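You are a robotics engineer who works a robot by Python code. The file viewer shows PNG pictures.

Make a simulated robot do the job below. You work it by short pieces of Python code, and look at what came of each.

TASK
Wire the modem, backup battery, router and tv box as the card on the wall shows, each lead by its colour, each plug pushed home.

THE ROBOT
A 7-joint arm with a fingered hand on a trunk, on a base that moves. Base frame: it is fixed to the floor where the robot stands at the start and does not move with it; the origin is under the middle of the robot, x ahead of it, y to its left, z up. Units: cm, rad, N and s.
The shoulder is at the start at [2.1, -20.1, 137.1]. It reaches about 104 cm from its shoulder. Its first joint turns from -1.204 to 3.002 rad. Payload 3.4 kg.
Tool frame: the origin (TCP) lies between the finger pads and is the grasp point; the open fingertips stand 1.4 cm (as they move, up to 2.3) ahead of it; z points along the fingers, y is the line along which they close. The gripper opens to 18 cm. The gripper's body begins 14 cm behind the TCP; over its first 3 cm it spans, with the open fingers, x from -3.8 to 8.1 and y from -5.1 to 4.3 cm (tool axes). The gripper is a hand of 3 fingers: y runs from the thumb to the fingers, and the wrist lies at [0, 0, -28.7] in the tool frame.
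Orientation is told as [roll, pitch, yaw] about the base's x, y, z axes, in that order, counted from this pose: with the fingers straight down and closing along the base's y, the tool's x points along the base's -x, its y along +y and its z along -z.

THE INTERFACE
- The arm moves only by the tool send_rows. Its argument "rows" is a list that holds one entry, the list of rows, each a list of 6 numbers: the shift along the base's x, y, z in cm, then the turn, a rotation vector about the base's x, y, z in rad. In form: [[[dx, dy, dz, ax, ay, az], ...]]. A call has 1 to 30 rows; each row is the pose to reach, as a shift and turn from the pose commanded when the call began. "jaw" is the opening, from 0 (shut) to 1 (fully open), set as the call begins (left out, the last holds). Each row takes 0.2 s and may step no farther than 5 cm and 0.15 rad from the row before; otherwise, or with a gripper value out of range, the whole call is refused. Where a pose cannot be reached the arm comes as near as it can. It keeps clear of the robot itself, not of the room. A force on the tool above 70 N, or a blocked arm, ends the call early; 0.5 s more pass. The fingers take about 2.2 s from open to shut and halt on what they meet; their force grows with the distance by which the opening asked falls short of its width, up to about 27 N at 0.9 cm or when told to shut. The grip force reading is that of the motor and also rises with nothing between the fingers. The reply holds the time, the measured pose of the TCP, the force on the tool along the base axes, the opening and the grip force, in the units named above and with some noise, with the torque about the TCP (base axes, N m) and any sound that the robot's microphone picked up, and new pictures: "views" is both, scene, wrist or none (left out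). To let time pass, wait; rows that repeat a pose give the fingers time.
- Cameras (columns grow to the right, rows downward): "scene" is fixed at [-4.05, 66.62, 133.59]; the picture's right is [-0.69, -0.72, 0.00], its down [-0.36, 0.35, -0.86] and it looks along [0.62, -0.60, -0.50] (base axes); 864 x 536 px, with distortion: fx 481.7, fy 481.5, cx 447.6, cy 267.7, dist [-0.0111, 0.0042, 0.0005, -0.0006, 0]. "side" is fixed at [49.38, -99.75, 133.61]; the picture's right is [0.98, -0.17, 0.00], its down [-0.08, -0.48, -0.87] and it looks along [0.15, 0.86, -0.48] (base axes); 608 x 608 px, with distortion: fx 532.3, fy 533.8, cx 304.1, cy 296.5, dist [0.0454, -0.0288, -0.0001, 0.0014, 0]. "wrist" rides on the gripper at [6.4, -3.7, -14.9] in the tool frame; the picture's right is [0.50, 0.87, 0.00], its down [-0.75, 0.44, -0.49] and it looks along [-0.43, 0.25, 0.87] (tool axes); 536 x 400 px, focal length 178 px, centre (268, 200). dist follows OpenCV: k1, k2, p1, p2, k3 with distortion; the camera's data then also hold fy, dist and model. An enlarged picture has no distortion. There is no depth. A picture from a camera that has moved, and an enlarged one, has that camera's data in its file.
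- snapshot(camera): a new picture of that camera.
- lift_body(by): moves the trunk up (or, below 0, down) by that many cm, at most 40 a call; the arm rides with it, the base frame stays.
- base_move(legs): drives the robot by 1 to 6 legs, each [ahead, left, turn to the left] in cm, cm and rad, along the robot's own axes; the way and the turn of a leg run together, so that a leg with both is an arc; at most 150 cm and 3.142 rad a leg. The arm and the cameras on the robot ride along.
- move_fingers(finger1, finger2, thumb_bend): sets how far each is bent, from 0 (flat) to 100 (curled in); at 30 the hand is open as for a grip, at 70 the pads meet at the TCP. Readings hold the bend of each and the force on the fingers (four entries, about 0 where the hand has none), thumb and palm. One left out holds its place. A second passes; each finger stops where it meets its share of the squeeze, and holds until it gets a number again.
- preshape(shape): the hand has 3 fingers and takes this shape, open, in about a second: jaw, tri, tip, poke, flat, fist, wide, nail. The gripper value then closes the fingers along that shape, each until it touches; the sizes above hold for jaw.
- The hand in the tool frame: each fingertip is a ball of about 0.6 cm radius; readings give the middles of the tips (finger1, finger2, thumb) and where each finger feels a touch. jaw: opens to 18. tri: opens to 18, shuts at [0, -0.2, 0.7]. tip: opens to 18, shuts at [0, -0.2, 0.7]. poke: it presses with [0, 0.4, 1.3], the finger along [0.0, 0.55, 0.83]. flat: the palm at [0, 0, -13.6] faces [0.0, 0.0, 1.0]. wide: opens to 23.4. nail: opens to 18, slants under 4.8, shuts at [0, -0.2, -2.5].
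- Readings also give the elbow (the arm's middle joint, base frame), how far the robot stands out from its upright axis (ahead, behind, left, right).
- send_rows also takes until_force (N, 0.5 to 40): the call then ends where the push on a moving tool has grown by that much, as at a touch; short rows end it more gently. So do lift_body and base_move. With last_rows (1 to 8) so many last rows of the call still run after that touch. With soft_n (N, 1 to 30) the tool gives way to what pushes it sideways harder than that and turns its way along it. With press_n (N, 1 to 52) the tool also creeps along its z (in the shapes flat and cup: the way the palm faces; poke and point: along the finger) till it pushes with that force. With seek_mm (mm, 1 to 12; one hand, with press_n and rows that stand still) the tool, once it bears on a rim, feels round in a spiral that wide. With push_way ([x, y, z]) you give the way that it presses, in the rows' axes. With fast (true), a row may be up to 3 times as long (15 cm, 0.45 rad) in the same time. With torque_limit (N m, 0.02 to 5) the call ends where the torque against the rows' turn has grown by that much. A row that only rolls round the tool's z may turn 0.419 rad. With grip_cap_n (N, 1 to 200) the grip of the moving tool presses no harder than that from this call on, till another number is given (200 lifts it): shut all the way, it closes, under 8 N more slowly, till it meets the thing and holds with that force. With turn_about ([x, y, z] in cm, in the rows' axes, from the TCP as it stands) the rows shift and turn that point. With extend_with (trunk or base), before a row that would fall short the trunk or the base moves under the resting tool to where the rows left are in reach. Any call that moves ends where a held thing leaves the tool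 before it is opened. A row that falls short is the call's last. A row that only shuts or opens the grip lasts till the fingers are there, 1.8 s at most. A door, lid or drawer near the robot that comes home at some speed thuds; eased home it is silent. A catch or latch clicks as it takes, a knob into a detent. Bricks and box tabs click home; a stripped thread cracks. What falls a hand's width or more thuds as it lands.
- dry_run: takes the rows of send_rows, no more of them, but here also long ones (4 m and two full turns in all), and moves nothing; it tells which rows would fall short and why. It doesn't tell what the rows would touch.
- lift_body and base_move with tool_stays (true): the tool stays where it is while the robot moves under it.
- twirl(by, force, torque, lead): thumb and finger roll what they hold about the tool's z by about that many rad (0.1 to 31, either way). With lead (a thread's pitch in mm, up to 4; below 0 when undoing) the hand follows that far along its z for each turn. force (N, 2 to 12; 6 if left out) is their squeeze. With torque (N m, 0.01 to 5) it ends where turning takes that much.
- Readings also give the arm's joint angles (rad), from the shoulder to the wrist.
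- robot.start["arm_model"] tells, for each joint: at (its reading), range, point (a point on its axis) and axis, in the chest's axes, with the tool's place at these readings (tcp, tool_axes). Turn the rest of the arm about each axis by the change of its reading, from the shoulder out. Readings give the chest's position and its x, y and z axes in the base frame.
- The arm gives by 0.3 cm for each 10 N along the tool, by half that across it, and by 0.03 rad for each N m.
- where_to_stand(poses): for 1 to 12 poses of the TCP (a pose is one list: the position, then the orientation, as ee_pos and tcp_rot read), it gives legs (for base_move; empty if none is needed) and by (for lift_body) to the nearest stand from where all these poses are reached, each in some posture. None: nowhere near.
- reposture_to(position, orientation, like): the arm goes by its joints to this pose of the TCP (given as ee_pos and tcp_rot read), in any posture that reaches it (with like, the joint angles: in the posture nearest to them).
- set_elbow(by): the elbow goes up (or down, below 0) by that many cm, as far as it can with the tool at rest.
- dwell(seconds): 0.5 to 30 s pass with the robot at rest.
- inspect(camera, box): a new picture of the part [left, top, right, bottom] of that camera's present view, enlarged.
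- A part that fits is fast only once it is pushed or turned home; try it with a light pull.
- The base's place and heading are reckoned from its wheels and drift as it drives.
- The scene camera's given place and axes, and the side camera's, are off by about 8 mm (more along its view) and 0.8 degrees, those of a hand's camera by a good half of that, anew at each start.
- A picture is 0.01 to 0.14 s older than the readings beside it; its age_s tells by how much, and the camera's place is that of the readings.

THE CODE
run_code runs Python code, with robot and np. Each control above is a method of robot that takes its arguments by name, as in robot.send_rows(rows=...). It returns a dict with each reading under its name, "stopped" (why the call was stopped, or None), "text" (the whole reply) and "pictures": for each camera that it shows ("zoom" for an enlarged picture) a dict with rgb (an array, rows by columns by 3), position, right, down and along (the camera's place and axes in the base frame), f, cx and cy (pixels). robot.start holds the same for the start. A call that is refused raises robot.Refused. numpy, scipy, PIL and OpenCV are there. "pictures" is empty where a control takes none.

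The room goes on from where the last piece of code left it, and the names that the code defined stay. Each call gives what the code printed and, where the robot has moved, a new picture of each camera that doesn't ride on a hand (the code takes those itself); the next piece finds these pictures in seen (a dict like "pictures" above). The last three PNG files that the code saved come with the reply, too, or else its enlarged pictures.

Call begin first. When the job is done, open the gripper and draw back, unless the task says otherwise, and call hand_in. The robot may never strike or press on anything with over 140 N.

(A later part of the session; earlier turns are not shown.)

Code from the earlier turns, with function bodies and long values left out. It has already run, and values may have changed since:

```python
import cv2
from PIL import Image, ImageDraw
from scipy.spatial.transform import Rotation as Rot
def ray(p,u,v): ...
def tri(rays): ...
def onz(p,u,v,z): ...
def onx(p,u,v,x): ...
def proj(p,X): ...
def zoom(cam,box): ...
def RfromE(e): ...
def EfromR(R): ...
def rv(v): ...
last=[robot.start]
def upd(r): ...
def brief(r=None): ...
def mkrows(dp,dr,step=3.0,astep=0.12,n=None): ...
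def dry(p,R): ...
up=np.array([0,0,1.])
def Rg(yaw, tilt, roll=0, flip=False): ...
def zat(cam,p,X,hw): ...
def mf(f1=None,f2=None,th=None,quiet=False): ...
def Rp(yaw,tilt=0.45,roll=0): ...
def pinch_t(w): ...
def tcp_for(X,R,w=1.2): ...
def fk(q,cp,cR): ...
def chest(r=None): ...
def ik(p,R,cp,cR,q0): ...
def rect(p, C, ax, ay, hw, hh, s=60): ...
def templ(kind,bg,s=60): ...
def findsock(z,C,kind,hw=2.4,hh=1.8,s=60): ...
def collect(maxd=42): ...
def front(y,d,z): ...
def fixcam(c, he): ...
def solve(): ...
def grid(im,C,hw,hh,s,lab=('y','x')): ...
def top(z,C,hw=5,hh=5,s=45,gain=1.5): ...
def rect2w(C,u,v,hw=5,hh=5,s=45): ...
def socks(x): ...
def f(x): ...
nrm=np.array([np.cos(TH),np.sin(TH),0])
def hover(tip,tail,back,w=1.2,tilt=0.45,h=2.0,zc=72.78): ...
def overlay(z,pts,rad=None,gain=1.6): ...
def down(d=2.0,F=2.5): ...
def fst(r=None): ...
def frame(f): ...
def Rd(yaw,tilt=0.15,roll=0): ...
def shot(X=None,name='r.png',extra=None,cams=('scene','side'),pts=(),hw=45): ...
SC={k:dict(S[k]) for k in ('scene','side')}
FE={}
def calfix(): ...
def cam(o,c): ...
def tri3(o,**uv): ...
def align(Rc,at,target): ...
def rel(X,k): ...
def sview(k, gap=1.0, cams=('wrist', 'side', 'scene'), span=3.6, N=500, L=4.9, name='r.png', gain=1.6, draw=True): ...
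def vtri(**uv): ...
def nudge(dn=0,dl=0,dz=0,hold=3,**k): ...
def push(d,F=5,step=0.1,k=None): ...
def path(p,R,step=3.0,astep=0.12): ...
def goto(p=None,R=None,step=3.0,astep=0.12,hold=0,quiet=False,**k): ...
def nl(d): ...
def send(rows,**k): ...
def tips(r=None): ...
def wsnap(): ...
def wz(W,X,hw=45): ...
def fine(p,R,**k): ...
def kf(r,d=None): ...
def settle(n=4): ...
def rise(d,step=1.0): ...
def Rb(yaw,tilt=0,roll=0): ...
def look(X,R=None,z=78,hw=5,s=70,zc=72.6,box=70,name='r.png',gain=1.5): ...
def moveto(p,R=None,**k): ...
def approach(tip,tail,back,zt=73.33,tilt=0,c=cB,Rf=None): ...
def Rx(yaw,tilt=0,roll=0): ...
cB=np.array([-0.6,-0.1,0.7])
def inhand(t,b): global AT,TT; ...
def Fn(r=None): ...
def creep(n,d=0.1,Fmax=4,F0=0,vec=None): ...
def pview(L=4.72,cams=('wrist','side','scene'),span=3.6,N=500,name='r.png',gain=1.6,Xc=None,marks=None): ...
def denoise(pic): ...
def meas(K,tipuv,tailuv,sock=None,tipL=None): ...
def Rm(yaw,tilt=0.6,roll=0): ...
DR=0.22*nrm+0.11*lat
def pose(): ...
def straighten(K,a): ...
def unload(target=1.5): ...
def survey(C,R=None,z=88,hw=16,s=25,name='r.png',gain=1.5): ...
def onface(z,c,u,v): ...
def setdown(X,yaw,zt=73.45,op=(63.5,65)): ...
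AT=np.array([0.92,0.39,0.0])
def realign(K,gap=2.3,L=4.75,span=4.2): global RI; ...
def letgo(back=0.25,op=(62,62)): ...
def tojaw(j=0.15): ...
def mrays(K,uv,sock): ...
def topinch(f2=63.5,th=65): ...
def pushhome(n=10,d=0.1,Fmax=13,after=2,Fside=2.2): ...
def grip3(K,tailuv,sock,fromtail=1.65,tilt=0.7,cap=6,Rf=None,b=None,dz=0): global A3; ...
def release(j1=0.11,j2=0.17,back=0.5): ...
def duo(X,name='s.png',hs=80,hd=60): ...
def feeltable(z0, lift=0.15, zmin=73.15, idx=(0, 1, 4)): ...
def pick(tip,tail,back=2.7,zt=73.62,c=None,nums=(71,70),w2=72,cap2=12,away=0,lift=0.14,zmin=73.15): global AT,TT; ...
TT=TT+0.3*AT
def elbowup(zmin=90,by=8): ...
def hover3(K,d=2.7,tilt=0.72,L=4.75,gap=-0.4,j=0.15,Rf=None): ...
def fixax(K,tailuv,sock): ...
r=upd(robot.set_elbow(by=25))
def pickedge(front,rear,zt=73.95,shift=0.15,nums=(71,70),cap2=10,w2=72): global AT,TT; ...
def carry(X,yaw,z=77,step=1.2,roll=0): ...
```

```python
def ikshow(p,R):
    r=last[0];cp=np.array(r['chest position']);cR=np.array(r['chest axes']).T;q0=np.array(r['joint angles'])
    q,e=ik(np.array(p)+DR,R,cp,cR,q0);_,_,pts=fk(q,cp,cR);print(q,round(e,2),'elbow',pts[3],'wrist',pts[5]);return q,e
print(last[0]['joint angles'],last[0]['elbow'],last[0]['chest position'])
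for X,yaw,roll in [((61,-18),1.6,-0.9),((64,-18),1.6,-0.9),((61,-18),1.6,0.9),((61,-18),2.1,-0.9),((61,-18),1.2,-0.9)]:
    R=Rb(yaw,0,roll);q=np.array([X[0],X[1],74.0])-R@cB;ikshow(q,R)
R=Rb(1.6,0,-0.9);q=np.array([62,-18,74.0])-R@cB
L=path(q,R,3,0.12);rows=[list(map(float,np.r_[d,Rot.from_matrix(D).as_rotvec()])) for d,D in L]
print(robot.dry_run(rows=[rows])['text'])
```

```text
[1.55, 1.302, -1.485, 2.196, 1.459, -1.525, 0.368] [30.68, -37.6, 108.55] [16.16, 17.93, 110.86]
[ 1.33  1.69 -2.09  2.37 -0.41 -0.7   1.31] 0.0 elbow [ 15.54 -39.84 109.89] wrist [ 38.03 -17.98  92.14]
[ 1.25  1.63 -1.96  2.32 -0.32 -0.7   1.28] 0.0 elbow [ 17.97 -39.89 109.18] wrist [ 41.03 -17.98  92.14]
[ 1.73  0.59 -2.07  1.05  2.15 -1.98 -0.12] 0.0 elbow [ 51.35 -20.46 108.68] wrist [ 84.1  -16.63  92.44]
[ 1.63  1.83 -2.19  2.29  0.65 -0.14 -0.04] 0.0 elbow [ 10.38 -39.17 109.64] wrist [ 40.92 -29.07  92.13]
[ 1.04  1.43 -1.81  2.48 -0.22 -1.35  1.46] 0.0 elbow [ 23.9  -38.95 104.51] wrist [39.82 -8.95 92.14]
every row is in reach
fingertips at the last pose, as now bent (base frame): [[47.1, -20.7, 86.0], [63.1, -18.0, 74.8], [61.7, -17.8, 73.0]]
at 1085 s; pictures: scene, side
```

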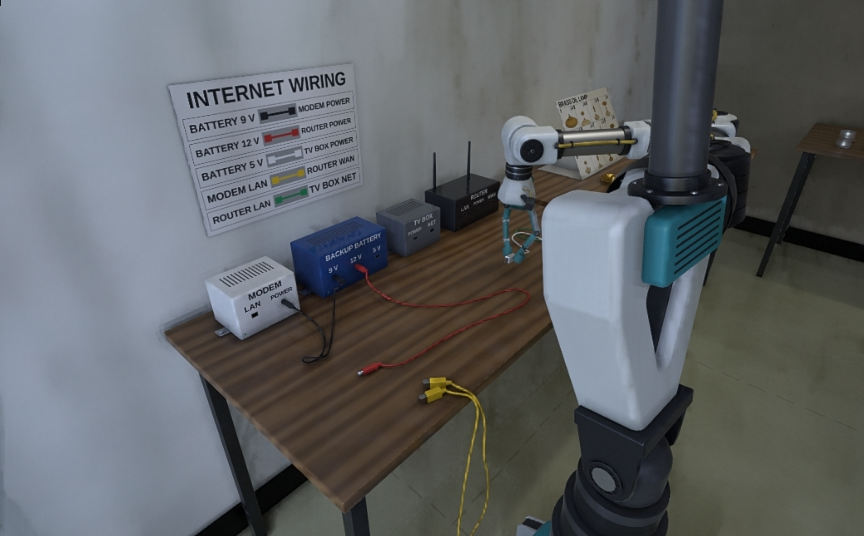

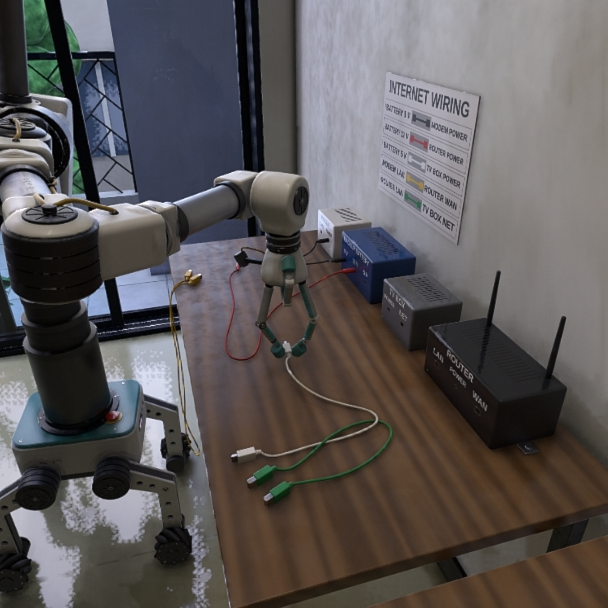

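```python
carry([63,-18],1.6,76.5,roll=-0.92)
carry([63,-18],1.6,74.6,roll=-0.92,step=0.6)
print(last[0]['joint angles'],last[0]['elbow'],tips())
duo([58,-18,76],hd=90,hs=90)
pview(cams=('wrist','side'))
```

```text
t 1087.5 p [62.63, -17.31, 76.58] e [0.861, -0.382, -1.228] F [-0.3, -0.7, -0.7] w 18.21 gf 4.2 ff [0.0, 4.1, 0.0, 0.1, 4.2, 0.0] stop None
   [100.0, 66.0, 70.0] [[-2.61, -1.14, -18.75], [-1.26, 0.85, 0.67], [0.0, -1.0, 0.83]] [0.0, 4.1, 0.0, 0.1, 4.2, 0.0] [None, [-0.97, 0.52, 0.84], [-0.16, -0.66, 0.82]] F [-0.3, -0.7, -0.7] [62.63, -17.31, 76.58]
t 1088.9 p [62.48, -17.43, 74.98] e [0.855, -0.384, -1.226] F [-0.8, -0.1, -0.4] w 18.21 gf 4.1 ff [0.1, 4.1, 0.1, 0.1, 4.2, 0.0] stop None
   [100.0, 66.0, 70.0] [[-2.61, -1.14, -18.75], [-1.26, 0.85, 0.67], [0.0, -1.0, 0.83]] [0.1, 4.1, 0.1, 0.1, 4.2, 0.0] [None, [-0.99, 0.47, 0.85], [-0.23, -0.59, 0.85]] F [-0.8, -0.1, -0.4] [62.48, -17.43, 74.98]
[1.164, 1.646, -1.888, 2.363, -0.367, -0.724, 1.304] [17.1, -39.84, 109.67] [[ 47.65 -20.76  86.5 ]
 [ 63.67 -18.15  75.57]
 [ 62.43 -17.95  73.7 ]]
at 1089 s; pictures: scene, side, s.png, r.png
```

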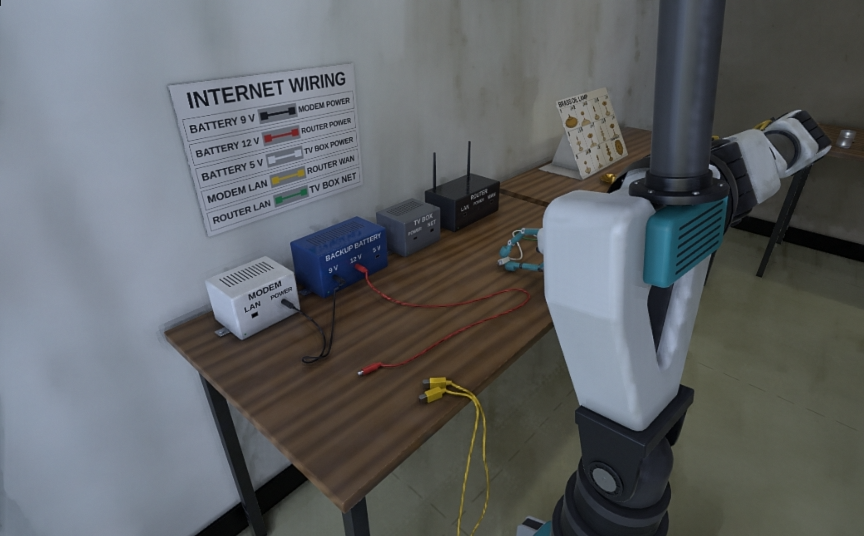

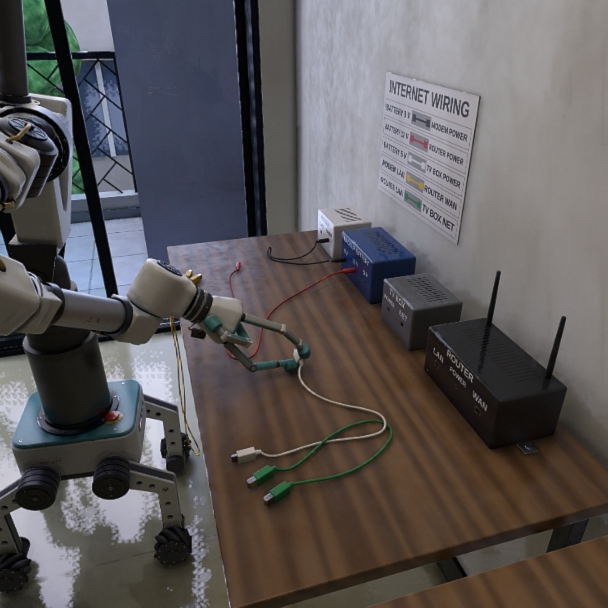

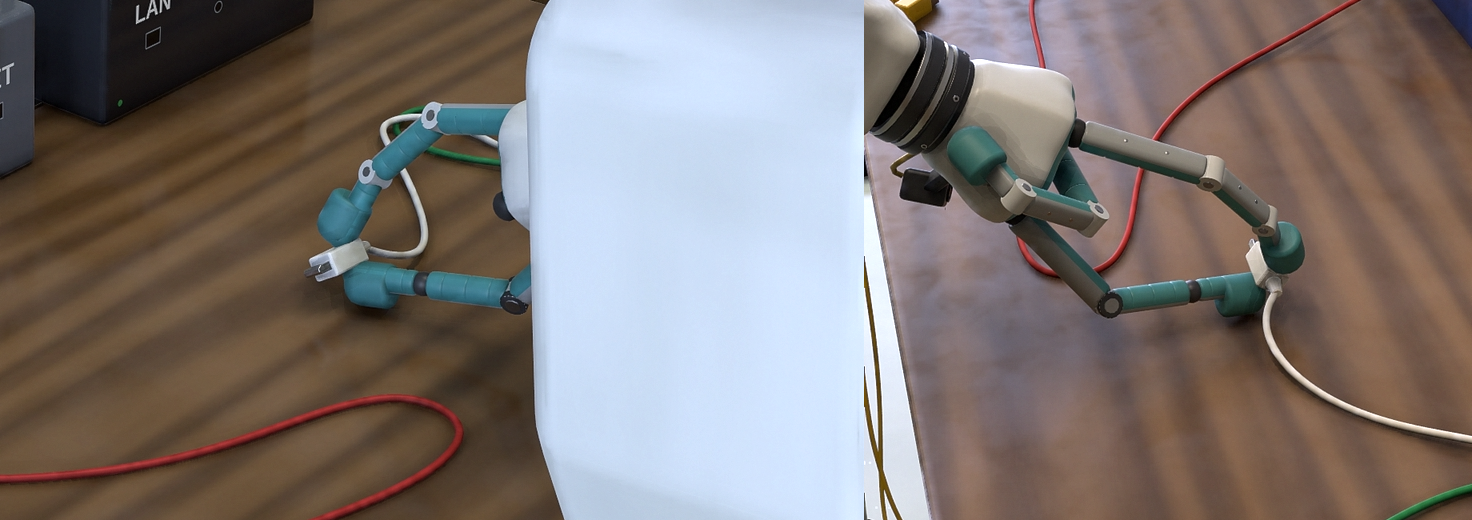

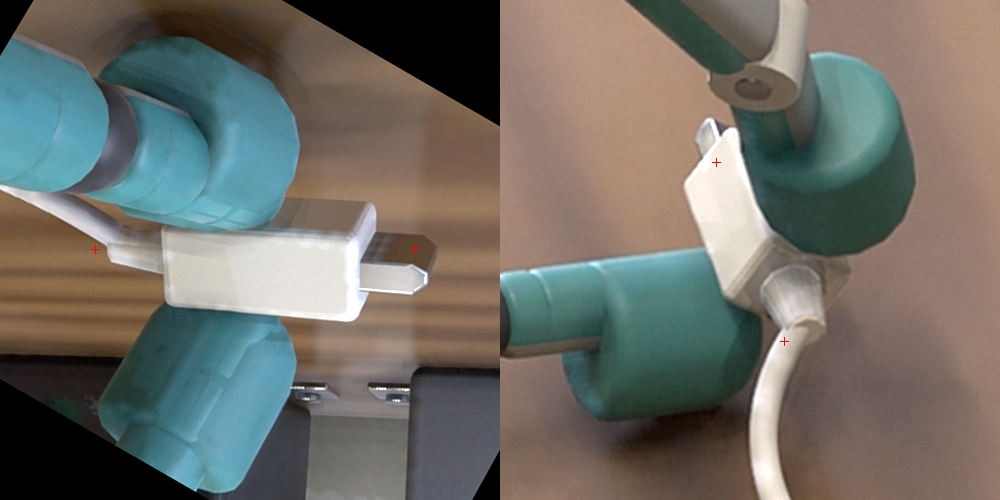

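```python
mf(None,60,None,quiet=True);fst()
pview(cams=('wrist','side','scene'),name='a.png')
moveto(pose()[0]+[-2.0,0,0.1],None,step=1.0)
moveto(pose()[0]+[-1.0,0,4],None,step=1.5)
duo([63,-18,73],hd=50,hs=72)
```

```text
[100.0, 60.0, 70.0] [[-2.64, -1.33, -18.73], [-2.37, 1.54, 0.78], [-0.03, -0.68, 0.75]] [0.0, 0.1, 0.0, 0.0, 0.1, 0.0] None F [0.9, -0.3, 0.7] [62.46, -17.46, 75.0]
t 1092.6 p [60.47, -17.24, 75.03] e [0.856, -0.384, -1.225] F [0.2, 0.1, -0.6] w 18.16 gf 0.1 ff [0.0, 0.0, 0.1, 0.1, 0.0, 0.0] stop None
t 1093.7 p [59.36, -17.26, 78.81] e [0.853, -0.383, -1.224] F [0.2, 0.1, -0.7] w 18.16 gf 0.1 ff [0.1, 0.0, 0.1, 0.0, 0.0, 0.0] stop None
at 1094 s; pictures: scene, side, a.png, s.png
```

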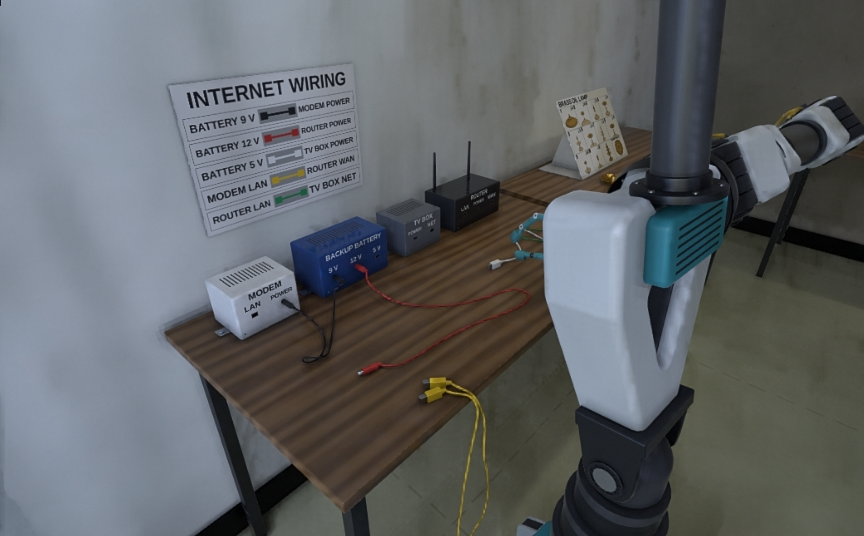

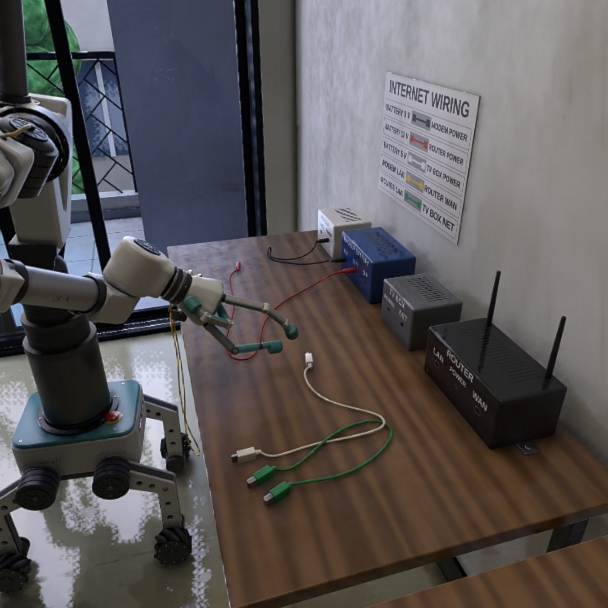

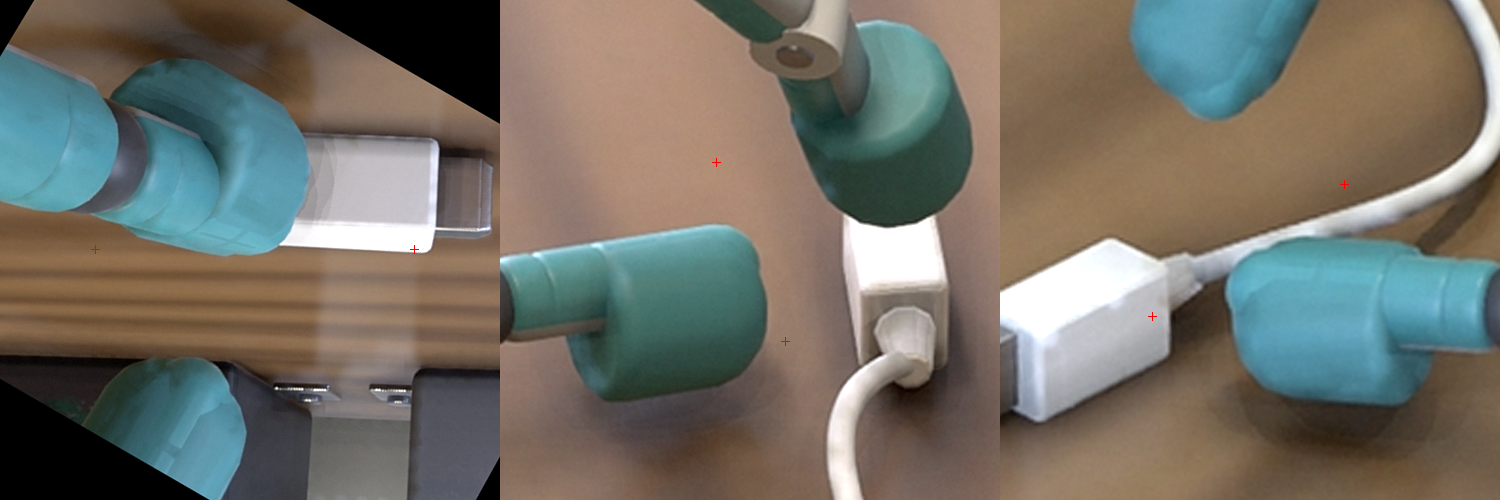

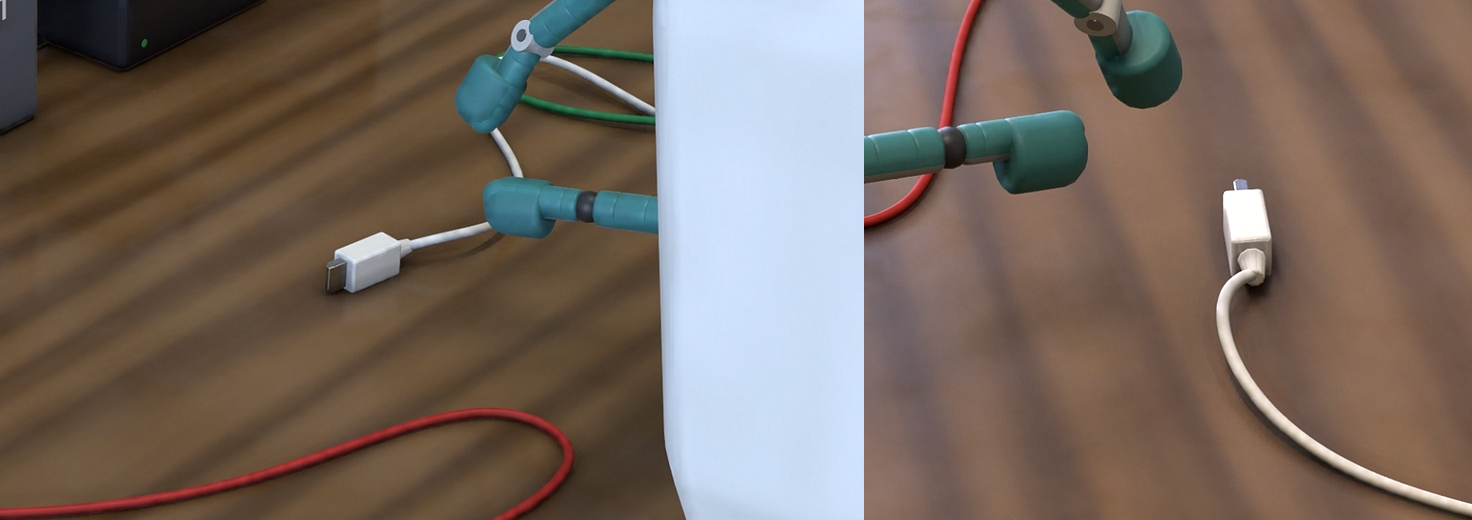

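```python
moveto([64,-19,82],Rb(1.57),astep=0.1)
mf(None,58,65,quiet=True)
zz,C,im=look([65.3,-17],Rb(1.57),z=79,zc=73.65);fst()
```

```text
t 1097.3 p [64.33, -18.93, 82.17] e [0.006, -0.003, -1.081] F [-0.1, -0.3, 0.6] w 18.16 gf 0.0 ff [0.0, 0.1, 0.1, 0.0, 0.0, 0.0] stop None
t 1102.5 p [70.72, -20.09, 78.88] e [-0.004, 0.005, -1.082] F [-0.1, 0.0, 0.9] w 18.16 gf 0.0 ff [0.0, 0.0, 0.1, 0.1, 0.0, 0.0] stop None
   [100.0, 57.0, 65.0] [[-2.64, -1.33, -18.73], [-3.06, 1.77, 0.73], [-0.04, -1.81, 0.72]] [0.0, 0.0, 0.1, 0.1, 0.0, 0.0] None F [-0.1, 0.0, 0.9] [70.72, -20.09, 78.88]
at 1102 s; pictures: scene, side, r.png
```

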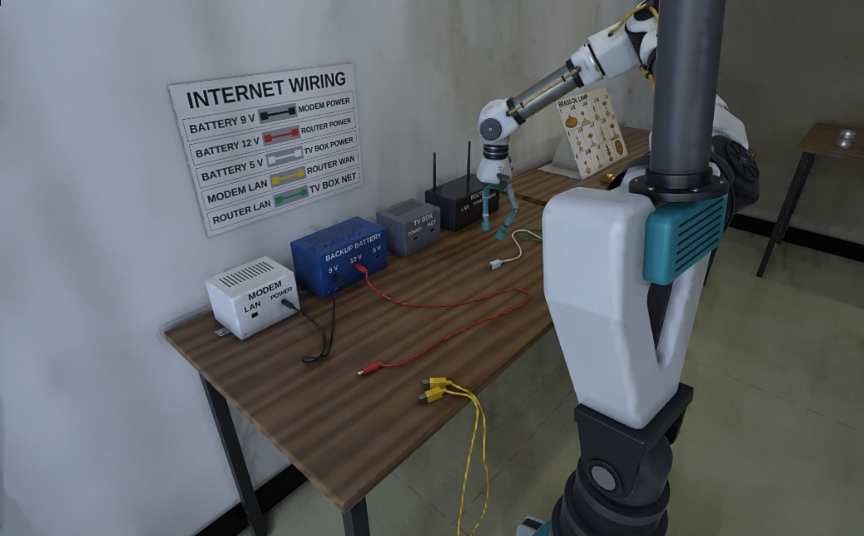

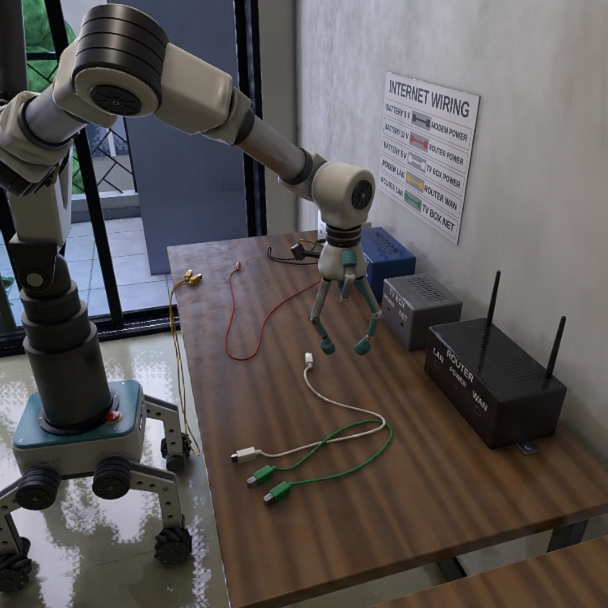

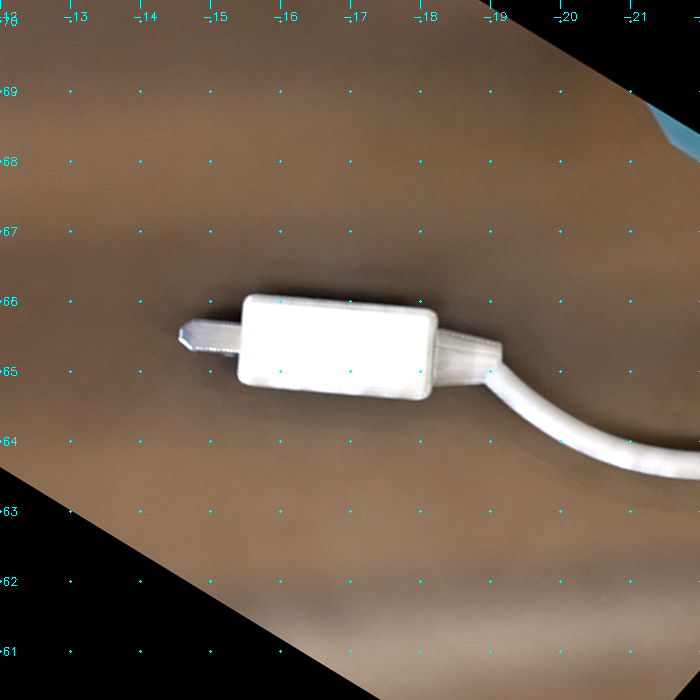

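```python
def topple(front,rear,half=0.62,z0=1.2,which='thumb',shift=0.15):
    f=np.array([front[0],front[1],0.]);b=np.array([rear[0],rear[1],0.]);a=(f-b)/np.linalg.norm(f-b);yaw=np.arctan2(a[1],a[0])
    R=Rb(yaw);left=np.cross(up,a);s=-left if which=='thumb' else left
    tb=np.array(last[0]['fingertips'][2 if which=='thumb' else 1]);c=(f+b)/2-shift*a
    P=lambda ss,zz:c+ss*s+np.array([0,0,72.0+zz])-R@tb
    moveto(P(-half-1.0,z0+3),R);settle(2);moveto(P(-half-1.0,z0),R,step=0.6)
    p0=pose()[0];pts=[(-half-0.62,z0+0.03),(-half-0.4,z0+0.22),(-half-0.2,z0+0.42),(-half+0.0,z0+0.6),(-half+0.2,z0+0.74),(-half+0.45,z0+0.85),(-half+0.7,z0+0.92),(-half+1.0,z0+0.95),(-half+1.3,z0+0.97)]
    rows=[list(map(float,np.r_[P(*q)-p0,0,0,0])) for q in pts]
    send(rows+[rows[-1]]*2);fst();rise(3.0)
topple([65.47,-15.43],[65.24,-18.2])
duo([66,-17,73],hd=50,hs=72)
```

```text
t 1103.6 p [65.46, -15.94, 77.02] e [-0.003, -0.006, -1.159] F [0.3, -0.2, -0.5] w 18.16 gf 0.1 ff [0.0, 0.0, 0.0, 0.0, 0.1, 0.1] stop None
t 1106.5 p [65.75, -16.0, 73.87] e [-0.003, -0.002, -1.159] F [-0.3, -0.6, -0.3] w 18.16 gf 0.2 ff [0.0, 0.0, 0.0, 0.0, 0.1, 0.1] stop None
   [100.0, 57.0, 65.0] [[-2.64, -1.33, -18.73], [-3.06, 1.77, 0.73], [-0.04, -1.81, 0.72]] [0.0, 0.1, 0.0, 0.0, 0.2, 0.0] None F [0.4, 0.0, 0.4] [67.88, -16.25, 74.83]
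at 1110 s; pictures: scene, side, s.png
```

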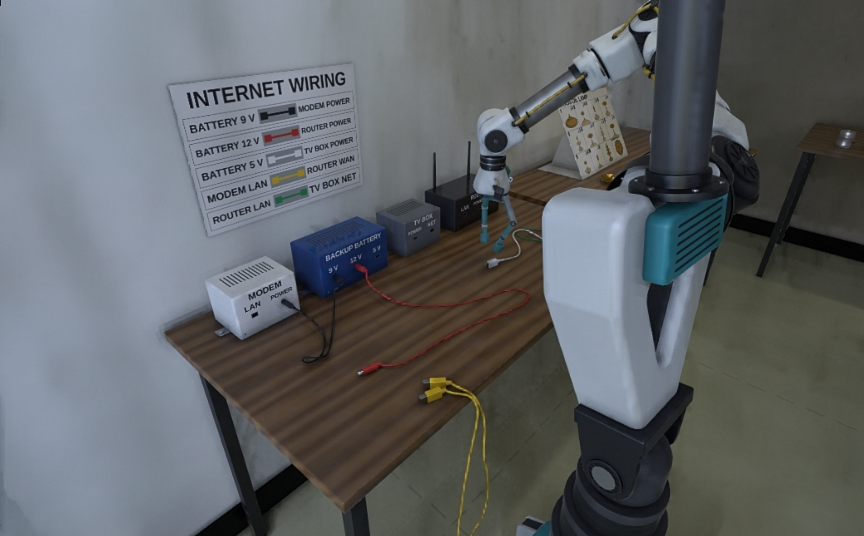

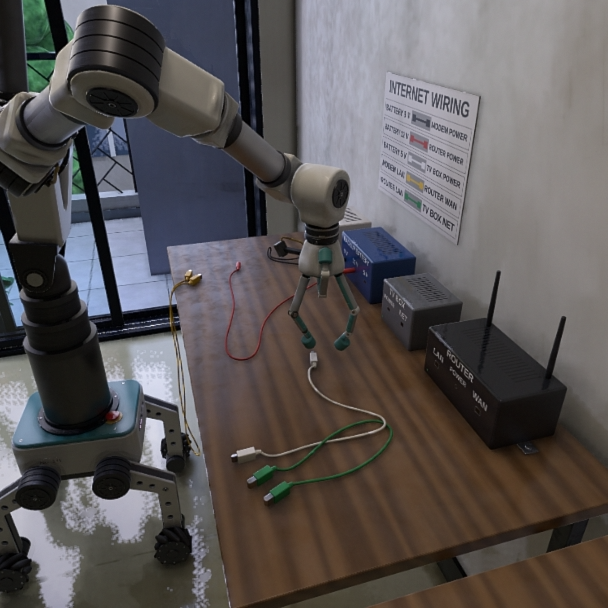

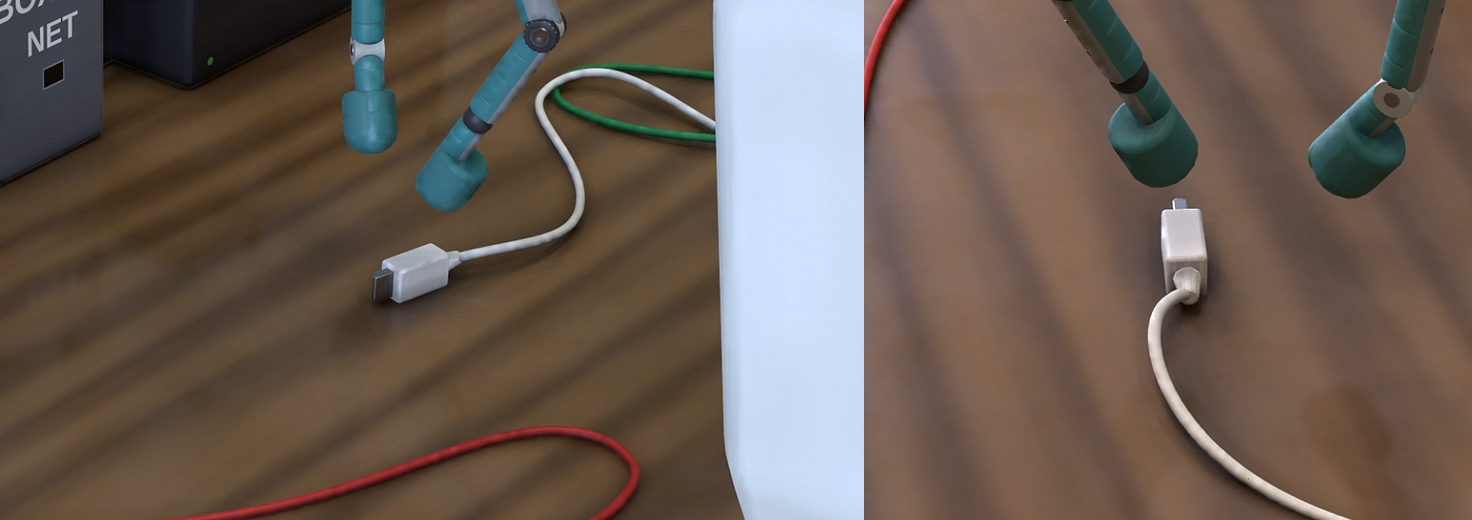

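```python
zz,C,im=look([66.3,-17],Rb(1.57),z=79,zc=73.65);fst()
```

```text
t 1114.1 p [71.42, -20.0, 79.04] e [0.006, 0.0, -1.086] F [0.4, -0.6, -0.6] w 18.16 gf 0.2 ff [0.0, 0.1, 0.1, 0.0, 0.0, 0.0] stop None
   [100.0, 57.0, 65.0] [[-2.64, -1.33, -18.73], [-3.06, 1.77, 0.73], [-0.04, -1.81, 0.72]] [0.0, 0.1, 0.1, 0.0, 0.0, 0.0] None F [0.4, -0.6, -0.6] [71.42, -20.0, 79.04]
at 1114 s; pictures: scene, side, r.png
```

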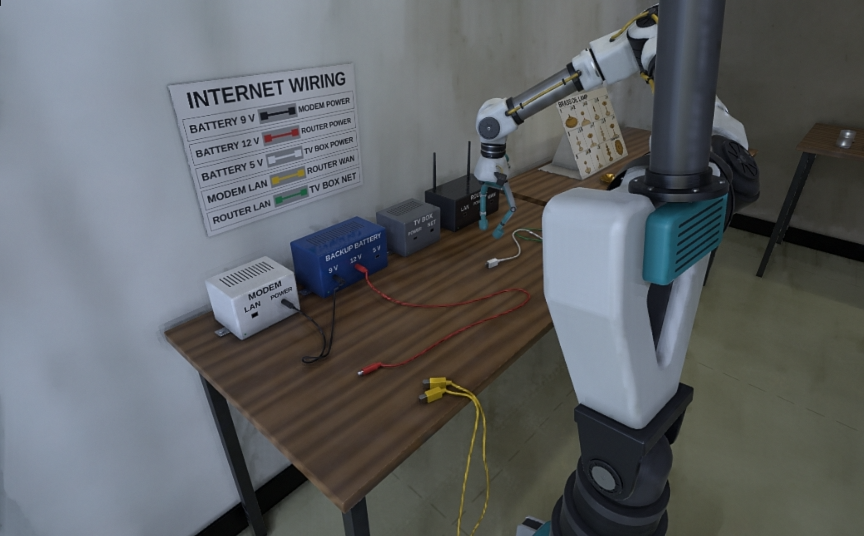

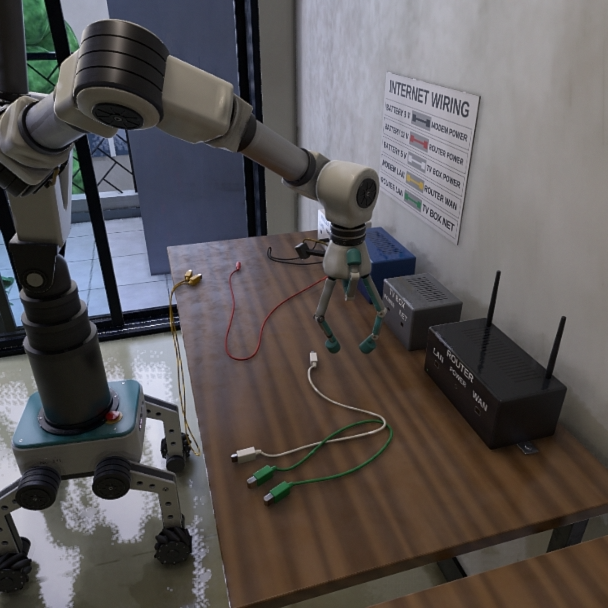

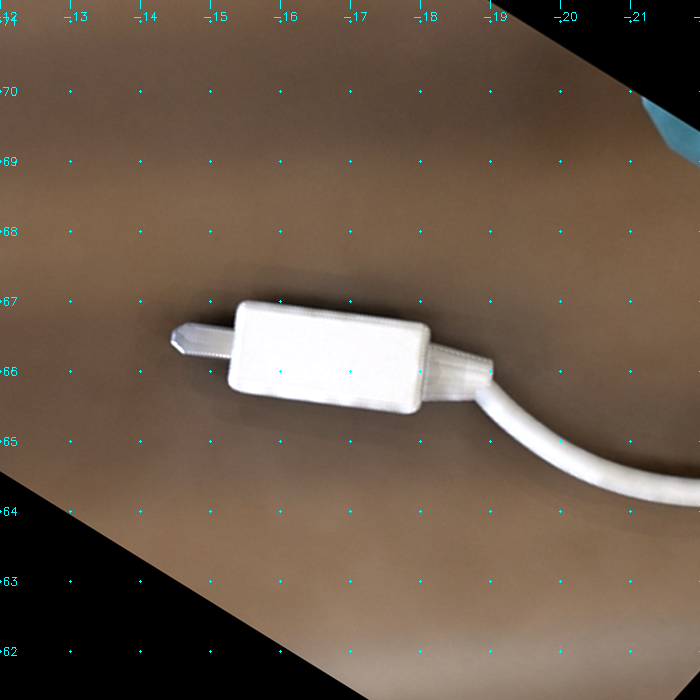

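```python
def sidecrop(X,hw=22,n=300):
    z=zat('side',SC['side'],np.array(X,float),50);c=z['rgb'];H=c.shape[0];u,v=proj(fixcam(z,FE['side']),np.array(X,float));k=int(hw/50*H/2)
    u=int(min(max(u,k),H-k));v=int(min(max(v,k),H-k))
    return cv2.resize(np.clip(c[v-k:v+k,u-k:u+k]*1.3,0,255).astype(np.uint8),(n,n),interpolation=cv2.INTER_CUBIC)
def topple(front,rear,half=0.62,h=1.65,shift=0.1,pics=False,Fw=1.5,total=1.65):
    f=np.array([front[0],front[1],0.]);b=np.array([rear[0],rear[1],0.]);a=(f-b)/np.linalg.norm(f-b);yaw=np.arctan2(a[1],a[0])
    R=Rb(yaw);s=-np.cross(up,a)
    tb=np.array(last[0]['fingertips'][2])+[0,-0.15,0.7];c=(f+b)/2-shift*a
    P=lambda ss,zz:c+ss*s+np.array([0,0,72.0+zz])-R@tb
    moveto(P(half-0.22,h+3),R);settle(2);moveto(P(half-0.22,h+0.25),R,step=0.6)
    for i in range(10):
        r=send([[0,0,-0.06,0,0,0]]*2);ff=r['finger forces'][4]
        if ff>0.8: break
    print('touch',round(pose()[0][2],2),ff,r.get('touch'));ims=[]
    assert ff>0.8
    ss=0;d=0.165
    while ss<total-1e-6:
        slope=-np.interp(ss,[0,0.44,0.87,1.29,1.69],[0.02,0.16,0.32,0.52,0.7])
        dz=slope*d+np.clip(0.03*(ff-Fw),-0.05,0.08)
        r=send([list(map(float,np.r_[d*s+[0,0,dz],0,0,0]))]*2);ff=r['finger forces'][4];ss+=d
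        print(round(ss,2),round(pose()[0][2],2),ff,r.get('touch'),r['stopped'] or '')
        if pics: ims.append(sidecrop(c+s*0.8+[0,0,73.2]))
    moveto(pose()[0]+0.8*s+[0,0,0.8],None,step=0.4);rise(2.5)
    if pics: Image.fromarray(np.vstack([np.hstack(ims[:5]),np.hstack(ims[5:10])])).save('a.png')
topple([66.4,-15.3],[66.03,-18.08],pics=True)
duo([67,-17,73],hd=50,hs=72)
```

```text
t 1115.1 p [68.64, -16.22, 77.97] e [-0.002, -0.005, -1.207] F [0.2, -0.6, -0.6] w 18.16 gf 0.0 ff [0.0, 0.0, 0.0, 0.1, 0.0, 0.0] stop None
t 1117.8 p [68.63, -15.95, 75.39] e [-0.001, 0.004, -1.217] F [0.9, 0.7, -0.9] w 18.16 gf 0.0 ff [0.0, 0.1, 0.0, 0.0, 0.1, 0.0] stop None
touch 74.91 4.3 [None, None, [-0.02, -1.94, 1.4]]
0.17 74.99 0.2 None 
0.33 74.97 1.8 [None, None, [0.39, -1.91, 1.43]] 
0.49 74.96 3.8 [None, None, [0.41, -1.57, 1.43]] 
0.66 75.0 0.7 [None, None, [0.45, -1.75, 1.42]] 
0.83 74.93 0.0 None 
0.99 74.83 0.0 None 
1.16 74.73 0.1 None 
1.32 74.6 0.0 None 
1.49 74.47 0.0 None 
1.65 74.32 0.1 None 
t 1130.6 p [70.92, -16.14, 74.93] e [0.002, 0.002, -1.214] F [0.2, 0.6, 0.1] w 18.2 gf 0.0 ff [0.0, 0.0, 0.0, 0.0, 0.1, 0.0] stop None
at 1132 s; pictures: scene, side, a.png, s.png
```

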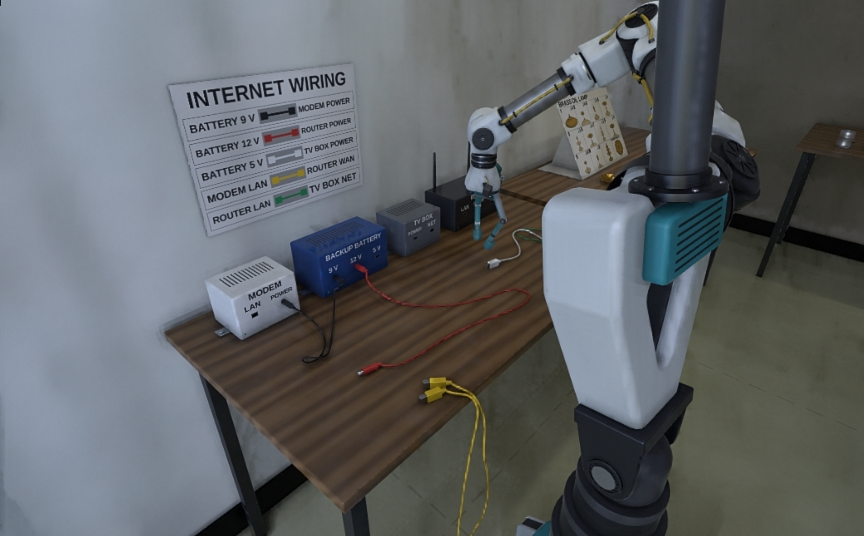

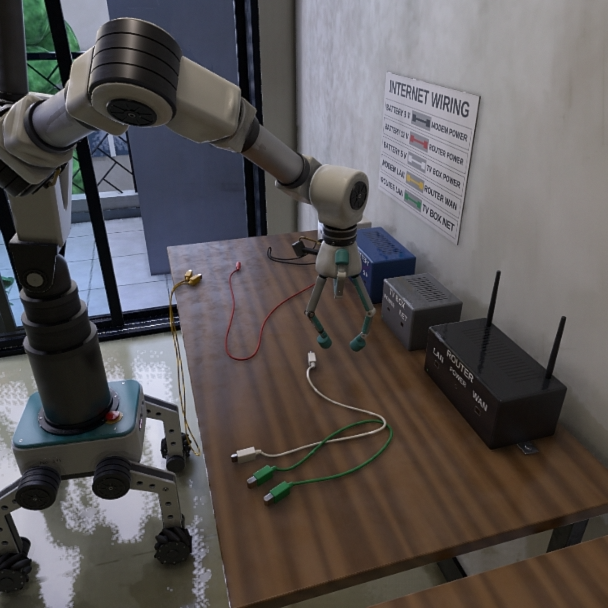

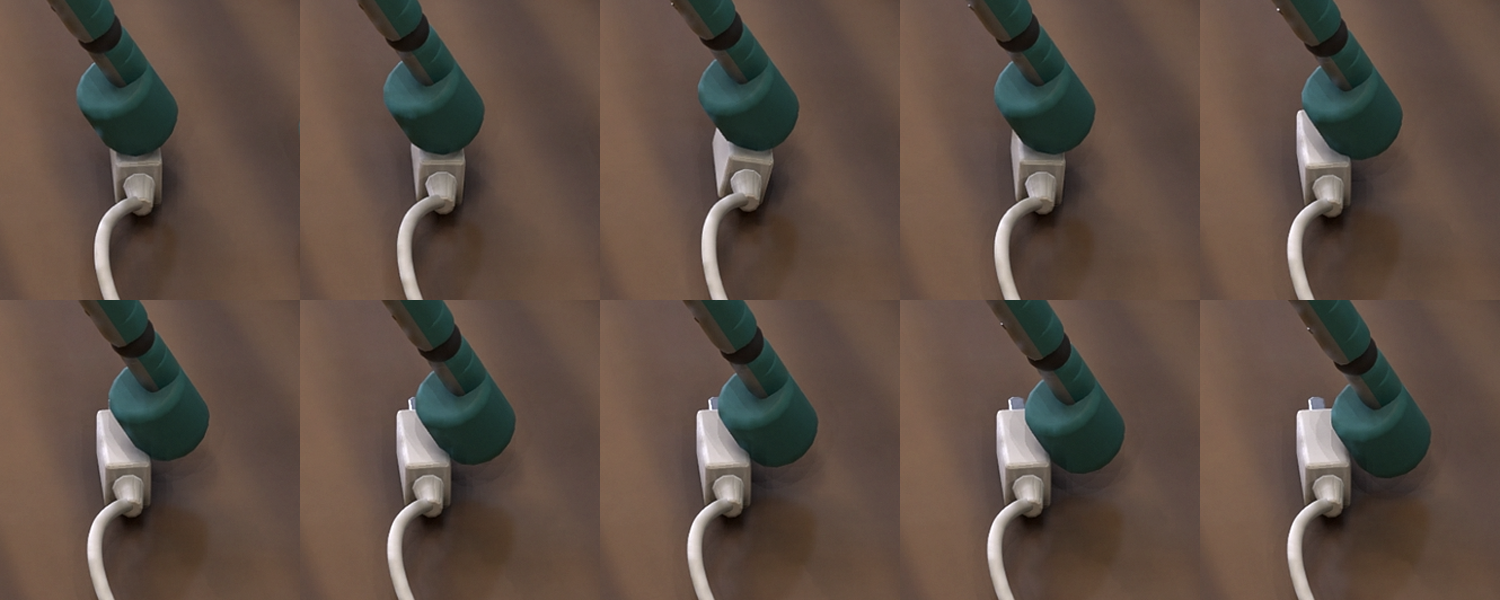

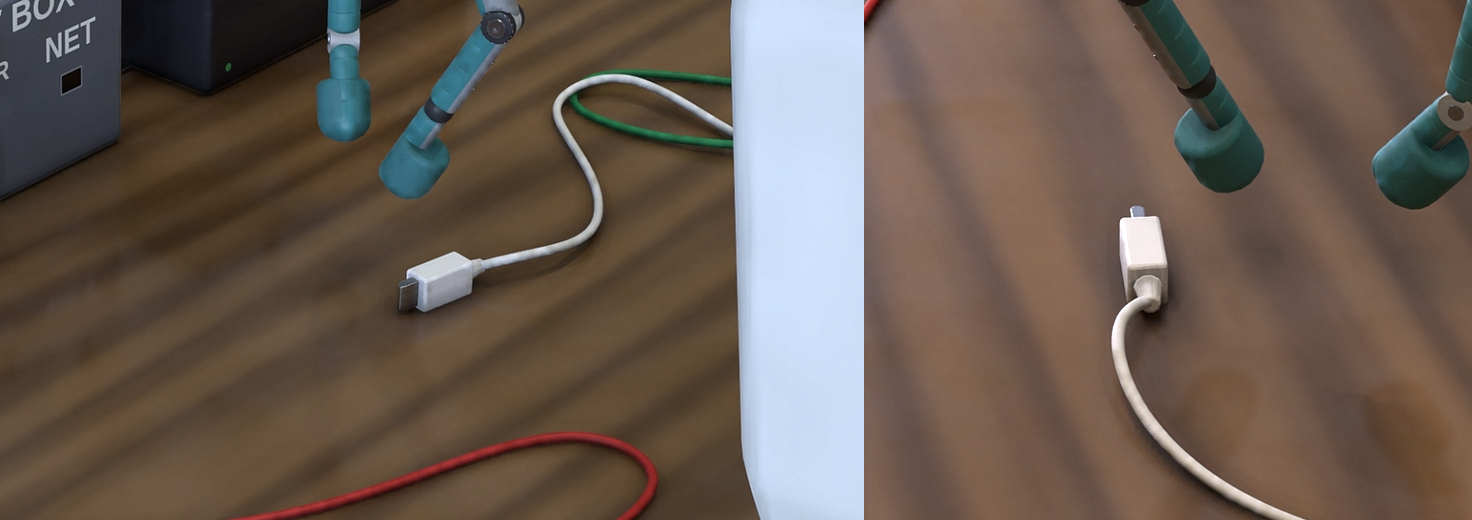

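```python
def topple(front,rear,half=0.62,h=1.65,shift=0.1,pics=False,Fw=3.0,total=1.6,d0=0.25):
    f=np.array([front[0],front[1],0.]);b=np.array([rear[0],rear[1],0.]);a=(f-b)/np.linalg.norm(f-b);yaw=np.arctan2(a[1],a[0])
    R=Rb(yaw);s=-np.cross(up,a)
    tb=np.array(last[0]['fingertips'][2])+[0.1,-0.05,0.7];c=(f+b)/2-shift*a
    P=lambda ss,zz:c+ss*s+np.array([0,0,72.0+zz])-R@tb
    moveto(P(half-d0,h+3),R);settle(2);moveto(P(half-d0,h+0.2),R,step=0.6)
    for i in range(16):
        r=send([[0,0,-0.04,0,0,0]]*2);ff=r['finger forces'][4]
        if ff>1.5: break
    print('touch',round(pose()[0][2],2),ff,r.get('touch'));ims=[]
    assert ff>0.8
    ss=0;d=0.08;i=0;lost=0
    while ss<total-1e-6:
        slope=np.interp(ss,[0,0.4,0.75,1.05,1.35],[0.05,-0.03,-0.14,-0.27,-0.37])
        dz=slope*d+np.clip(0.008*(ff-Fw),-0.03,0.03)
        r=send([list(map(float,np.r_[d*s+[0,0,dz],0,0,0]))]*2);ff=r['finger forces'][4];ss+=d;i+=1
        print(round(ss,2),round(pose()[0][2],2),ff,r.get('touch',[0,0,0])[2] if r.get('touch') else None,r['stopped'] or '',end=' | ')
        if pics and i%2==0: ims.append(sidecrop(c+s*0.8+[0,0,73.2]))
    moveto(pose()[0]+0.6*s+[0,0,0.6],None,step=0.4);rise(2.5)
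    if pics: Image.fromarray(np.vstack([np.hstack(ims[:5]),np.hstack(ims[5:10])])).save('a.png')
zz,C,im=look([66.0,-17],Rb(1.57),z=79,zc=73.65)
```

```text
t 1135.7 p [71.16, -20.0, 78.92] e [0.0, 0.009, -1.083] F [-0.6, 0.0, -0.8] w 18.2 gf 0.0 ff [0.0, 0.0, 0.0, 0.1, 0.0, 0.1] stop None
at 1136 s; pictures: scene, side, r.png
```

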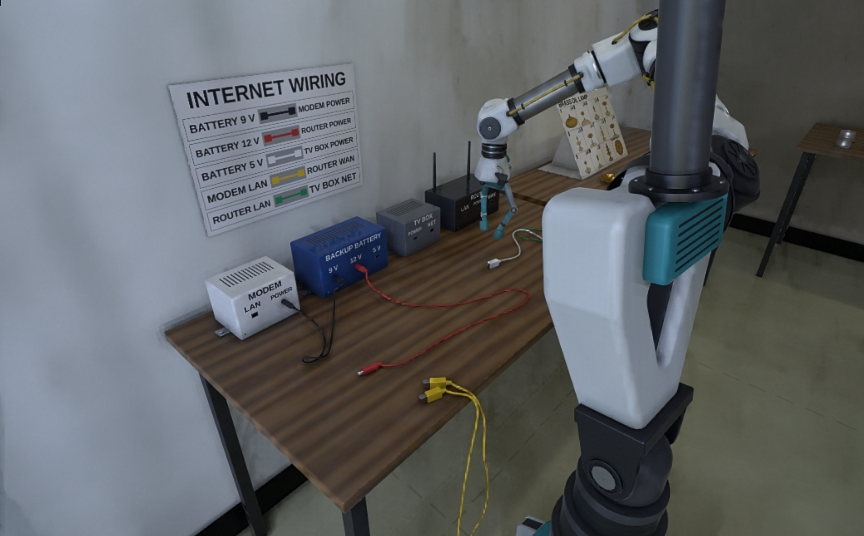

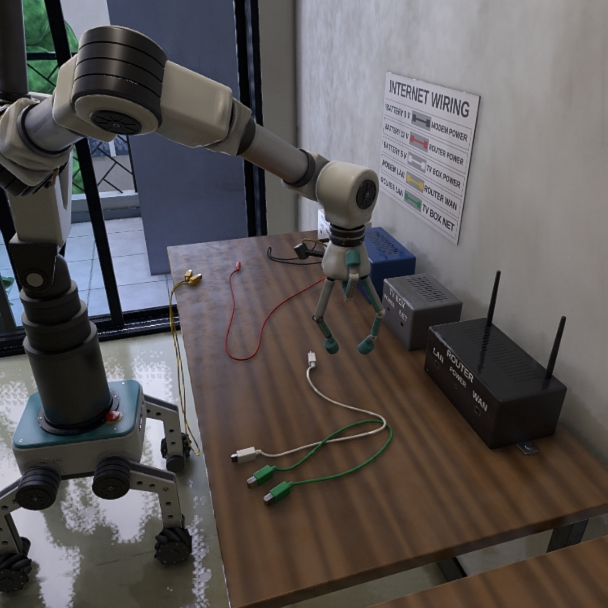

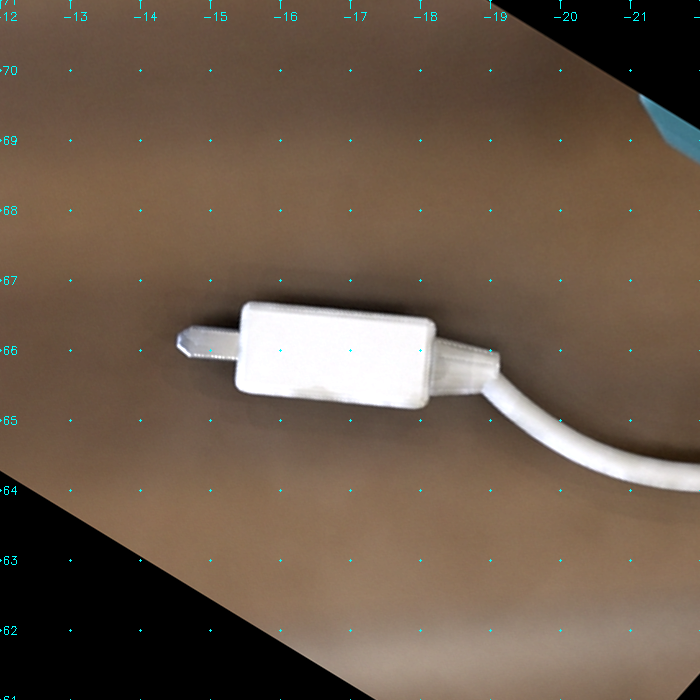

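```python
topple([66.06,-15.4],[65.82,-18.17],pics=True,d0=0.35)
duo([67,-17,73],hd=50,hs=72)
```

```text
t 1136.7 p [68.07, -16.22, 78.07] e [-0.003, -0.01, -1.164] F [0.4, 0.8, 0.7] w 18.2 gf 0.1 ff [0.1, 0.1, 0.0, 0.0, 0.0, 0.0] stop None
t 1139.4 p [68.04, -16.19, 75.45] e [0.002, -0.005, -1.166] F [0.0, 0.3, -0.6] w 18.2 gf 0.1 ff [0.1, 0.1, 0.0, 0.0, 0.0, 0.1] stop None
touch 75.0 2.1 [None, None, [0.12, -1.99, 1.38]]
0.08 74.99 1.3 [0.06, -1.97, 1.41]  | 0.16 74.98 0.6 [0.05, -2.03, 1.39]  | 0.24 74.97 0.5 [0.09, -1.92, 1.46]  | 0.32 74.95 1.8 [0.28, -1.7, 1.35]  | 0.4 74.95 2.1 [0.29, -1.69, 1.38]  | 0.48 74.94 5.0 [0.43, -1.67, 1.52]  | 0.56 74.95 5.3 [0.44, -1.68, 1.38]  | 0.64 74.96 5.5 [0.44, -1.85, 1.41]  | 0.72 74.97 4.1 [0.43, -1.8, 1.39]  | 0.8 74.97 2.7 [0.25, -2.02, 1.37]  | 0.88 74.95 3.2 [0.37, -1.73, 1.41]  | 0.96 74.93 0.0 None  | 1.04 74.88 0.0 None  | 1.12 74.82 0.1 None  | 1.2 74.76 0.0 None  | 1.28 74.71 0.0 None  | 1.36 74.66 0.0 None  | 1.44 74.61 0.0 None  | 1.52 74.55 0.0 None  | 1.6 74.5 0.1 None  | t 1163.0 p [70.08, -16.39, 74.97] e [0.002, -0.003, -1.164] F [-0.2, 0.4, 0.4] w 18.23 gf 0.0 ff [0.0, 0.0, 0.1, 0.0, 0.0, 0.0] stop None
at 1164 s; pictures: scene, side, a.png, s.png
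```

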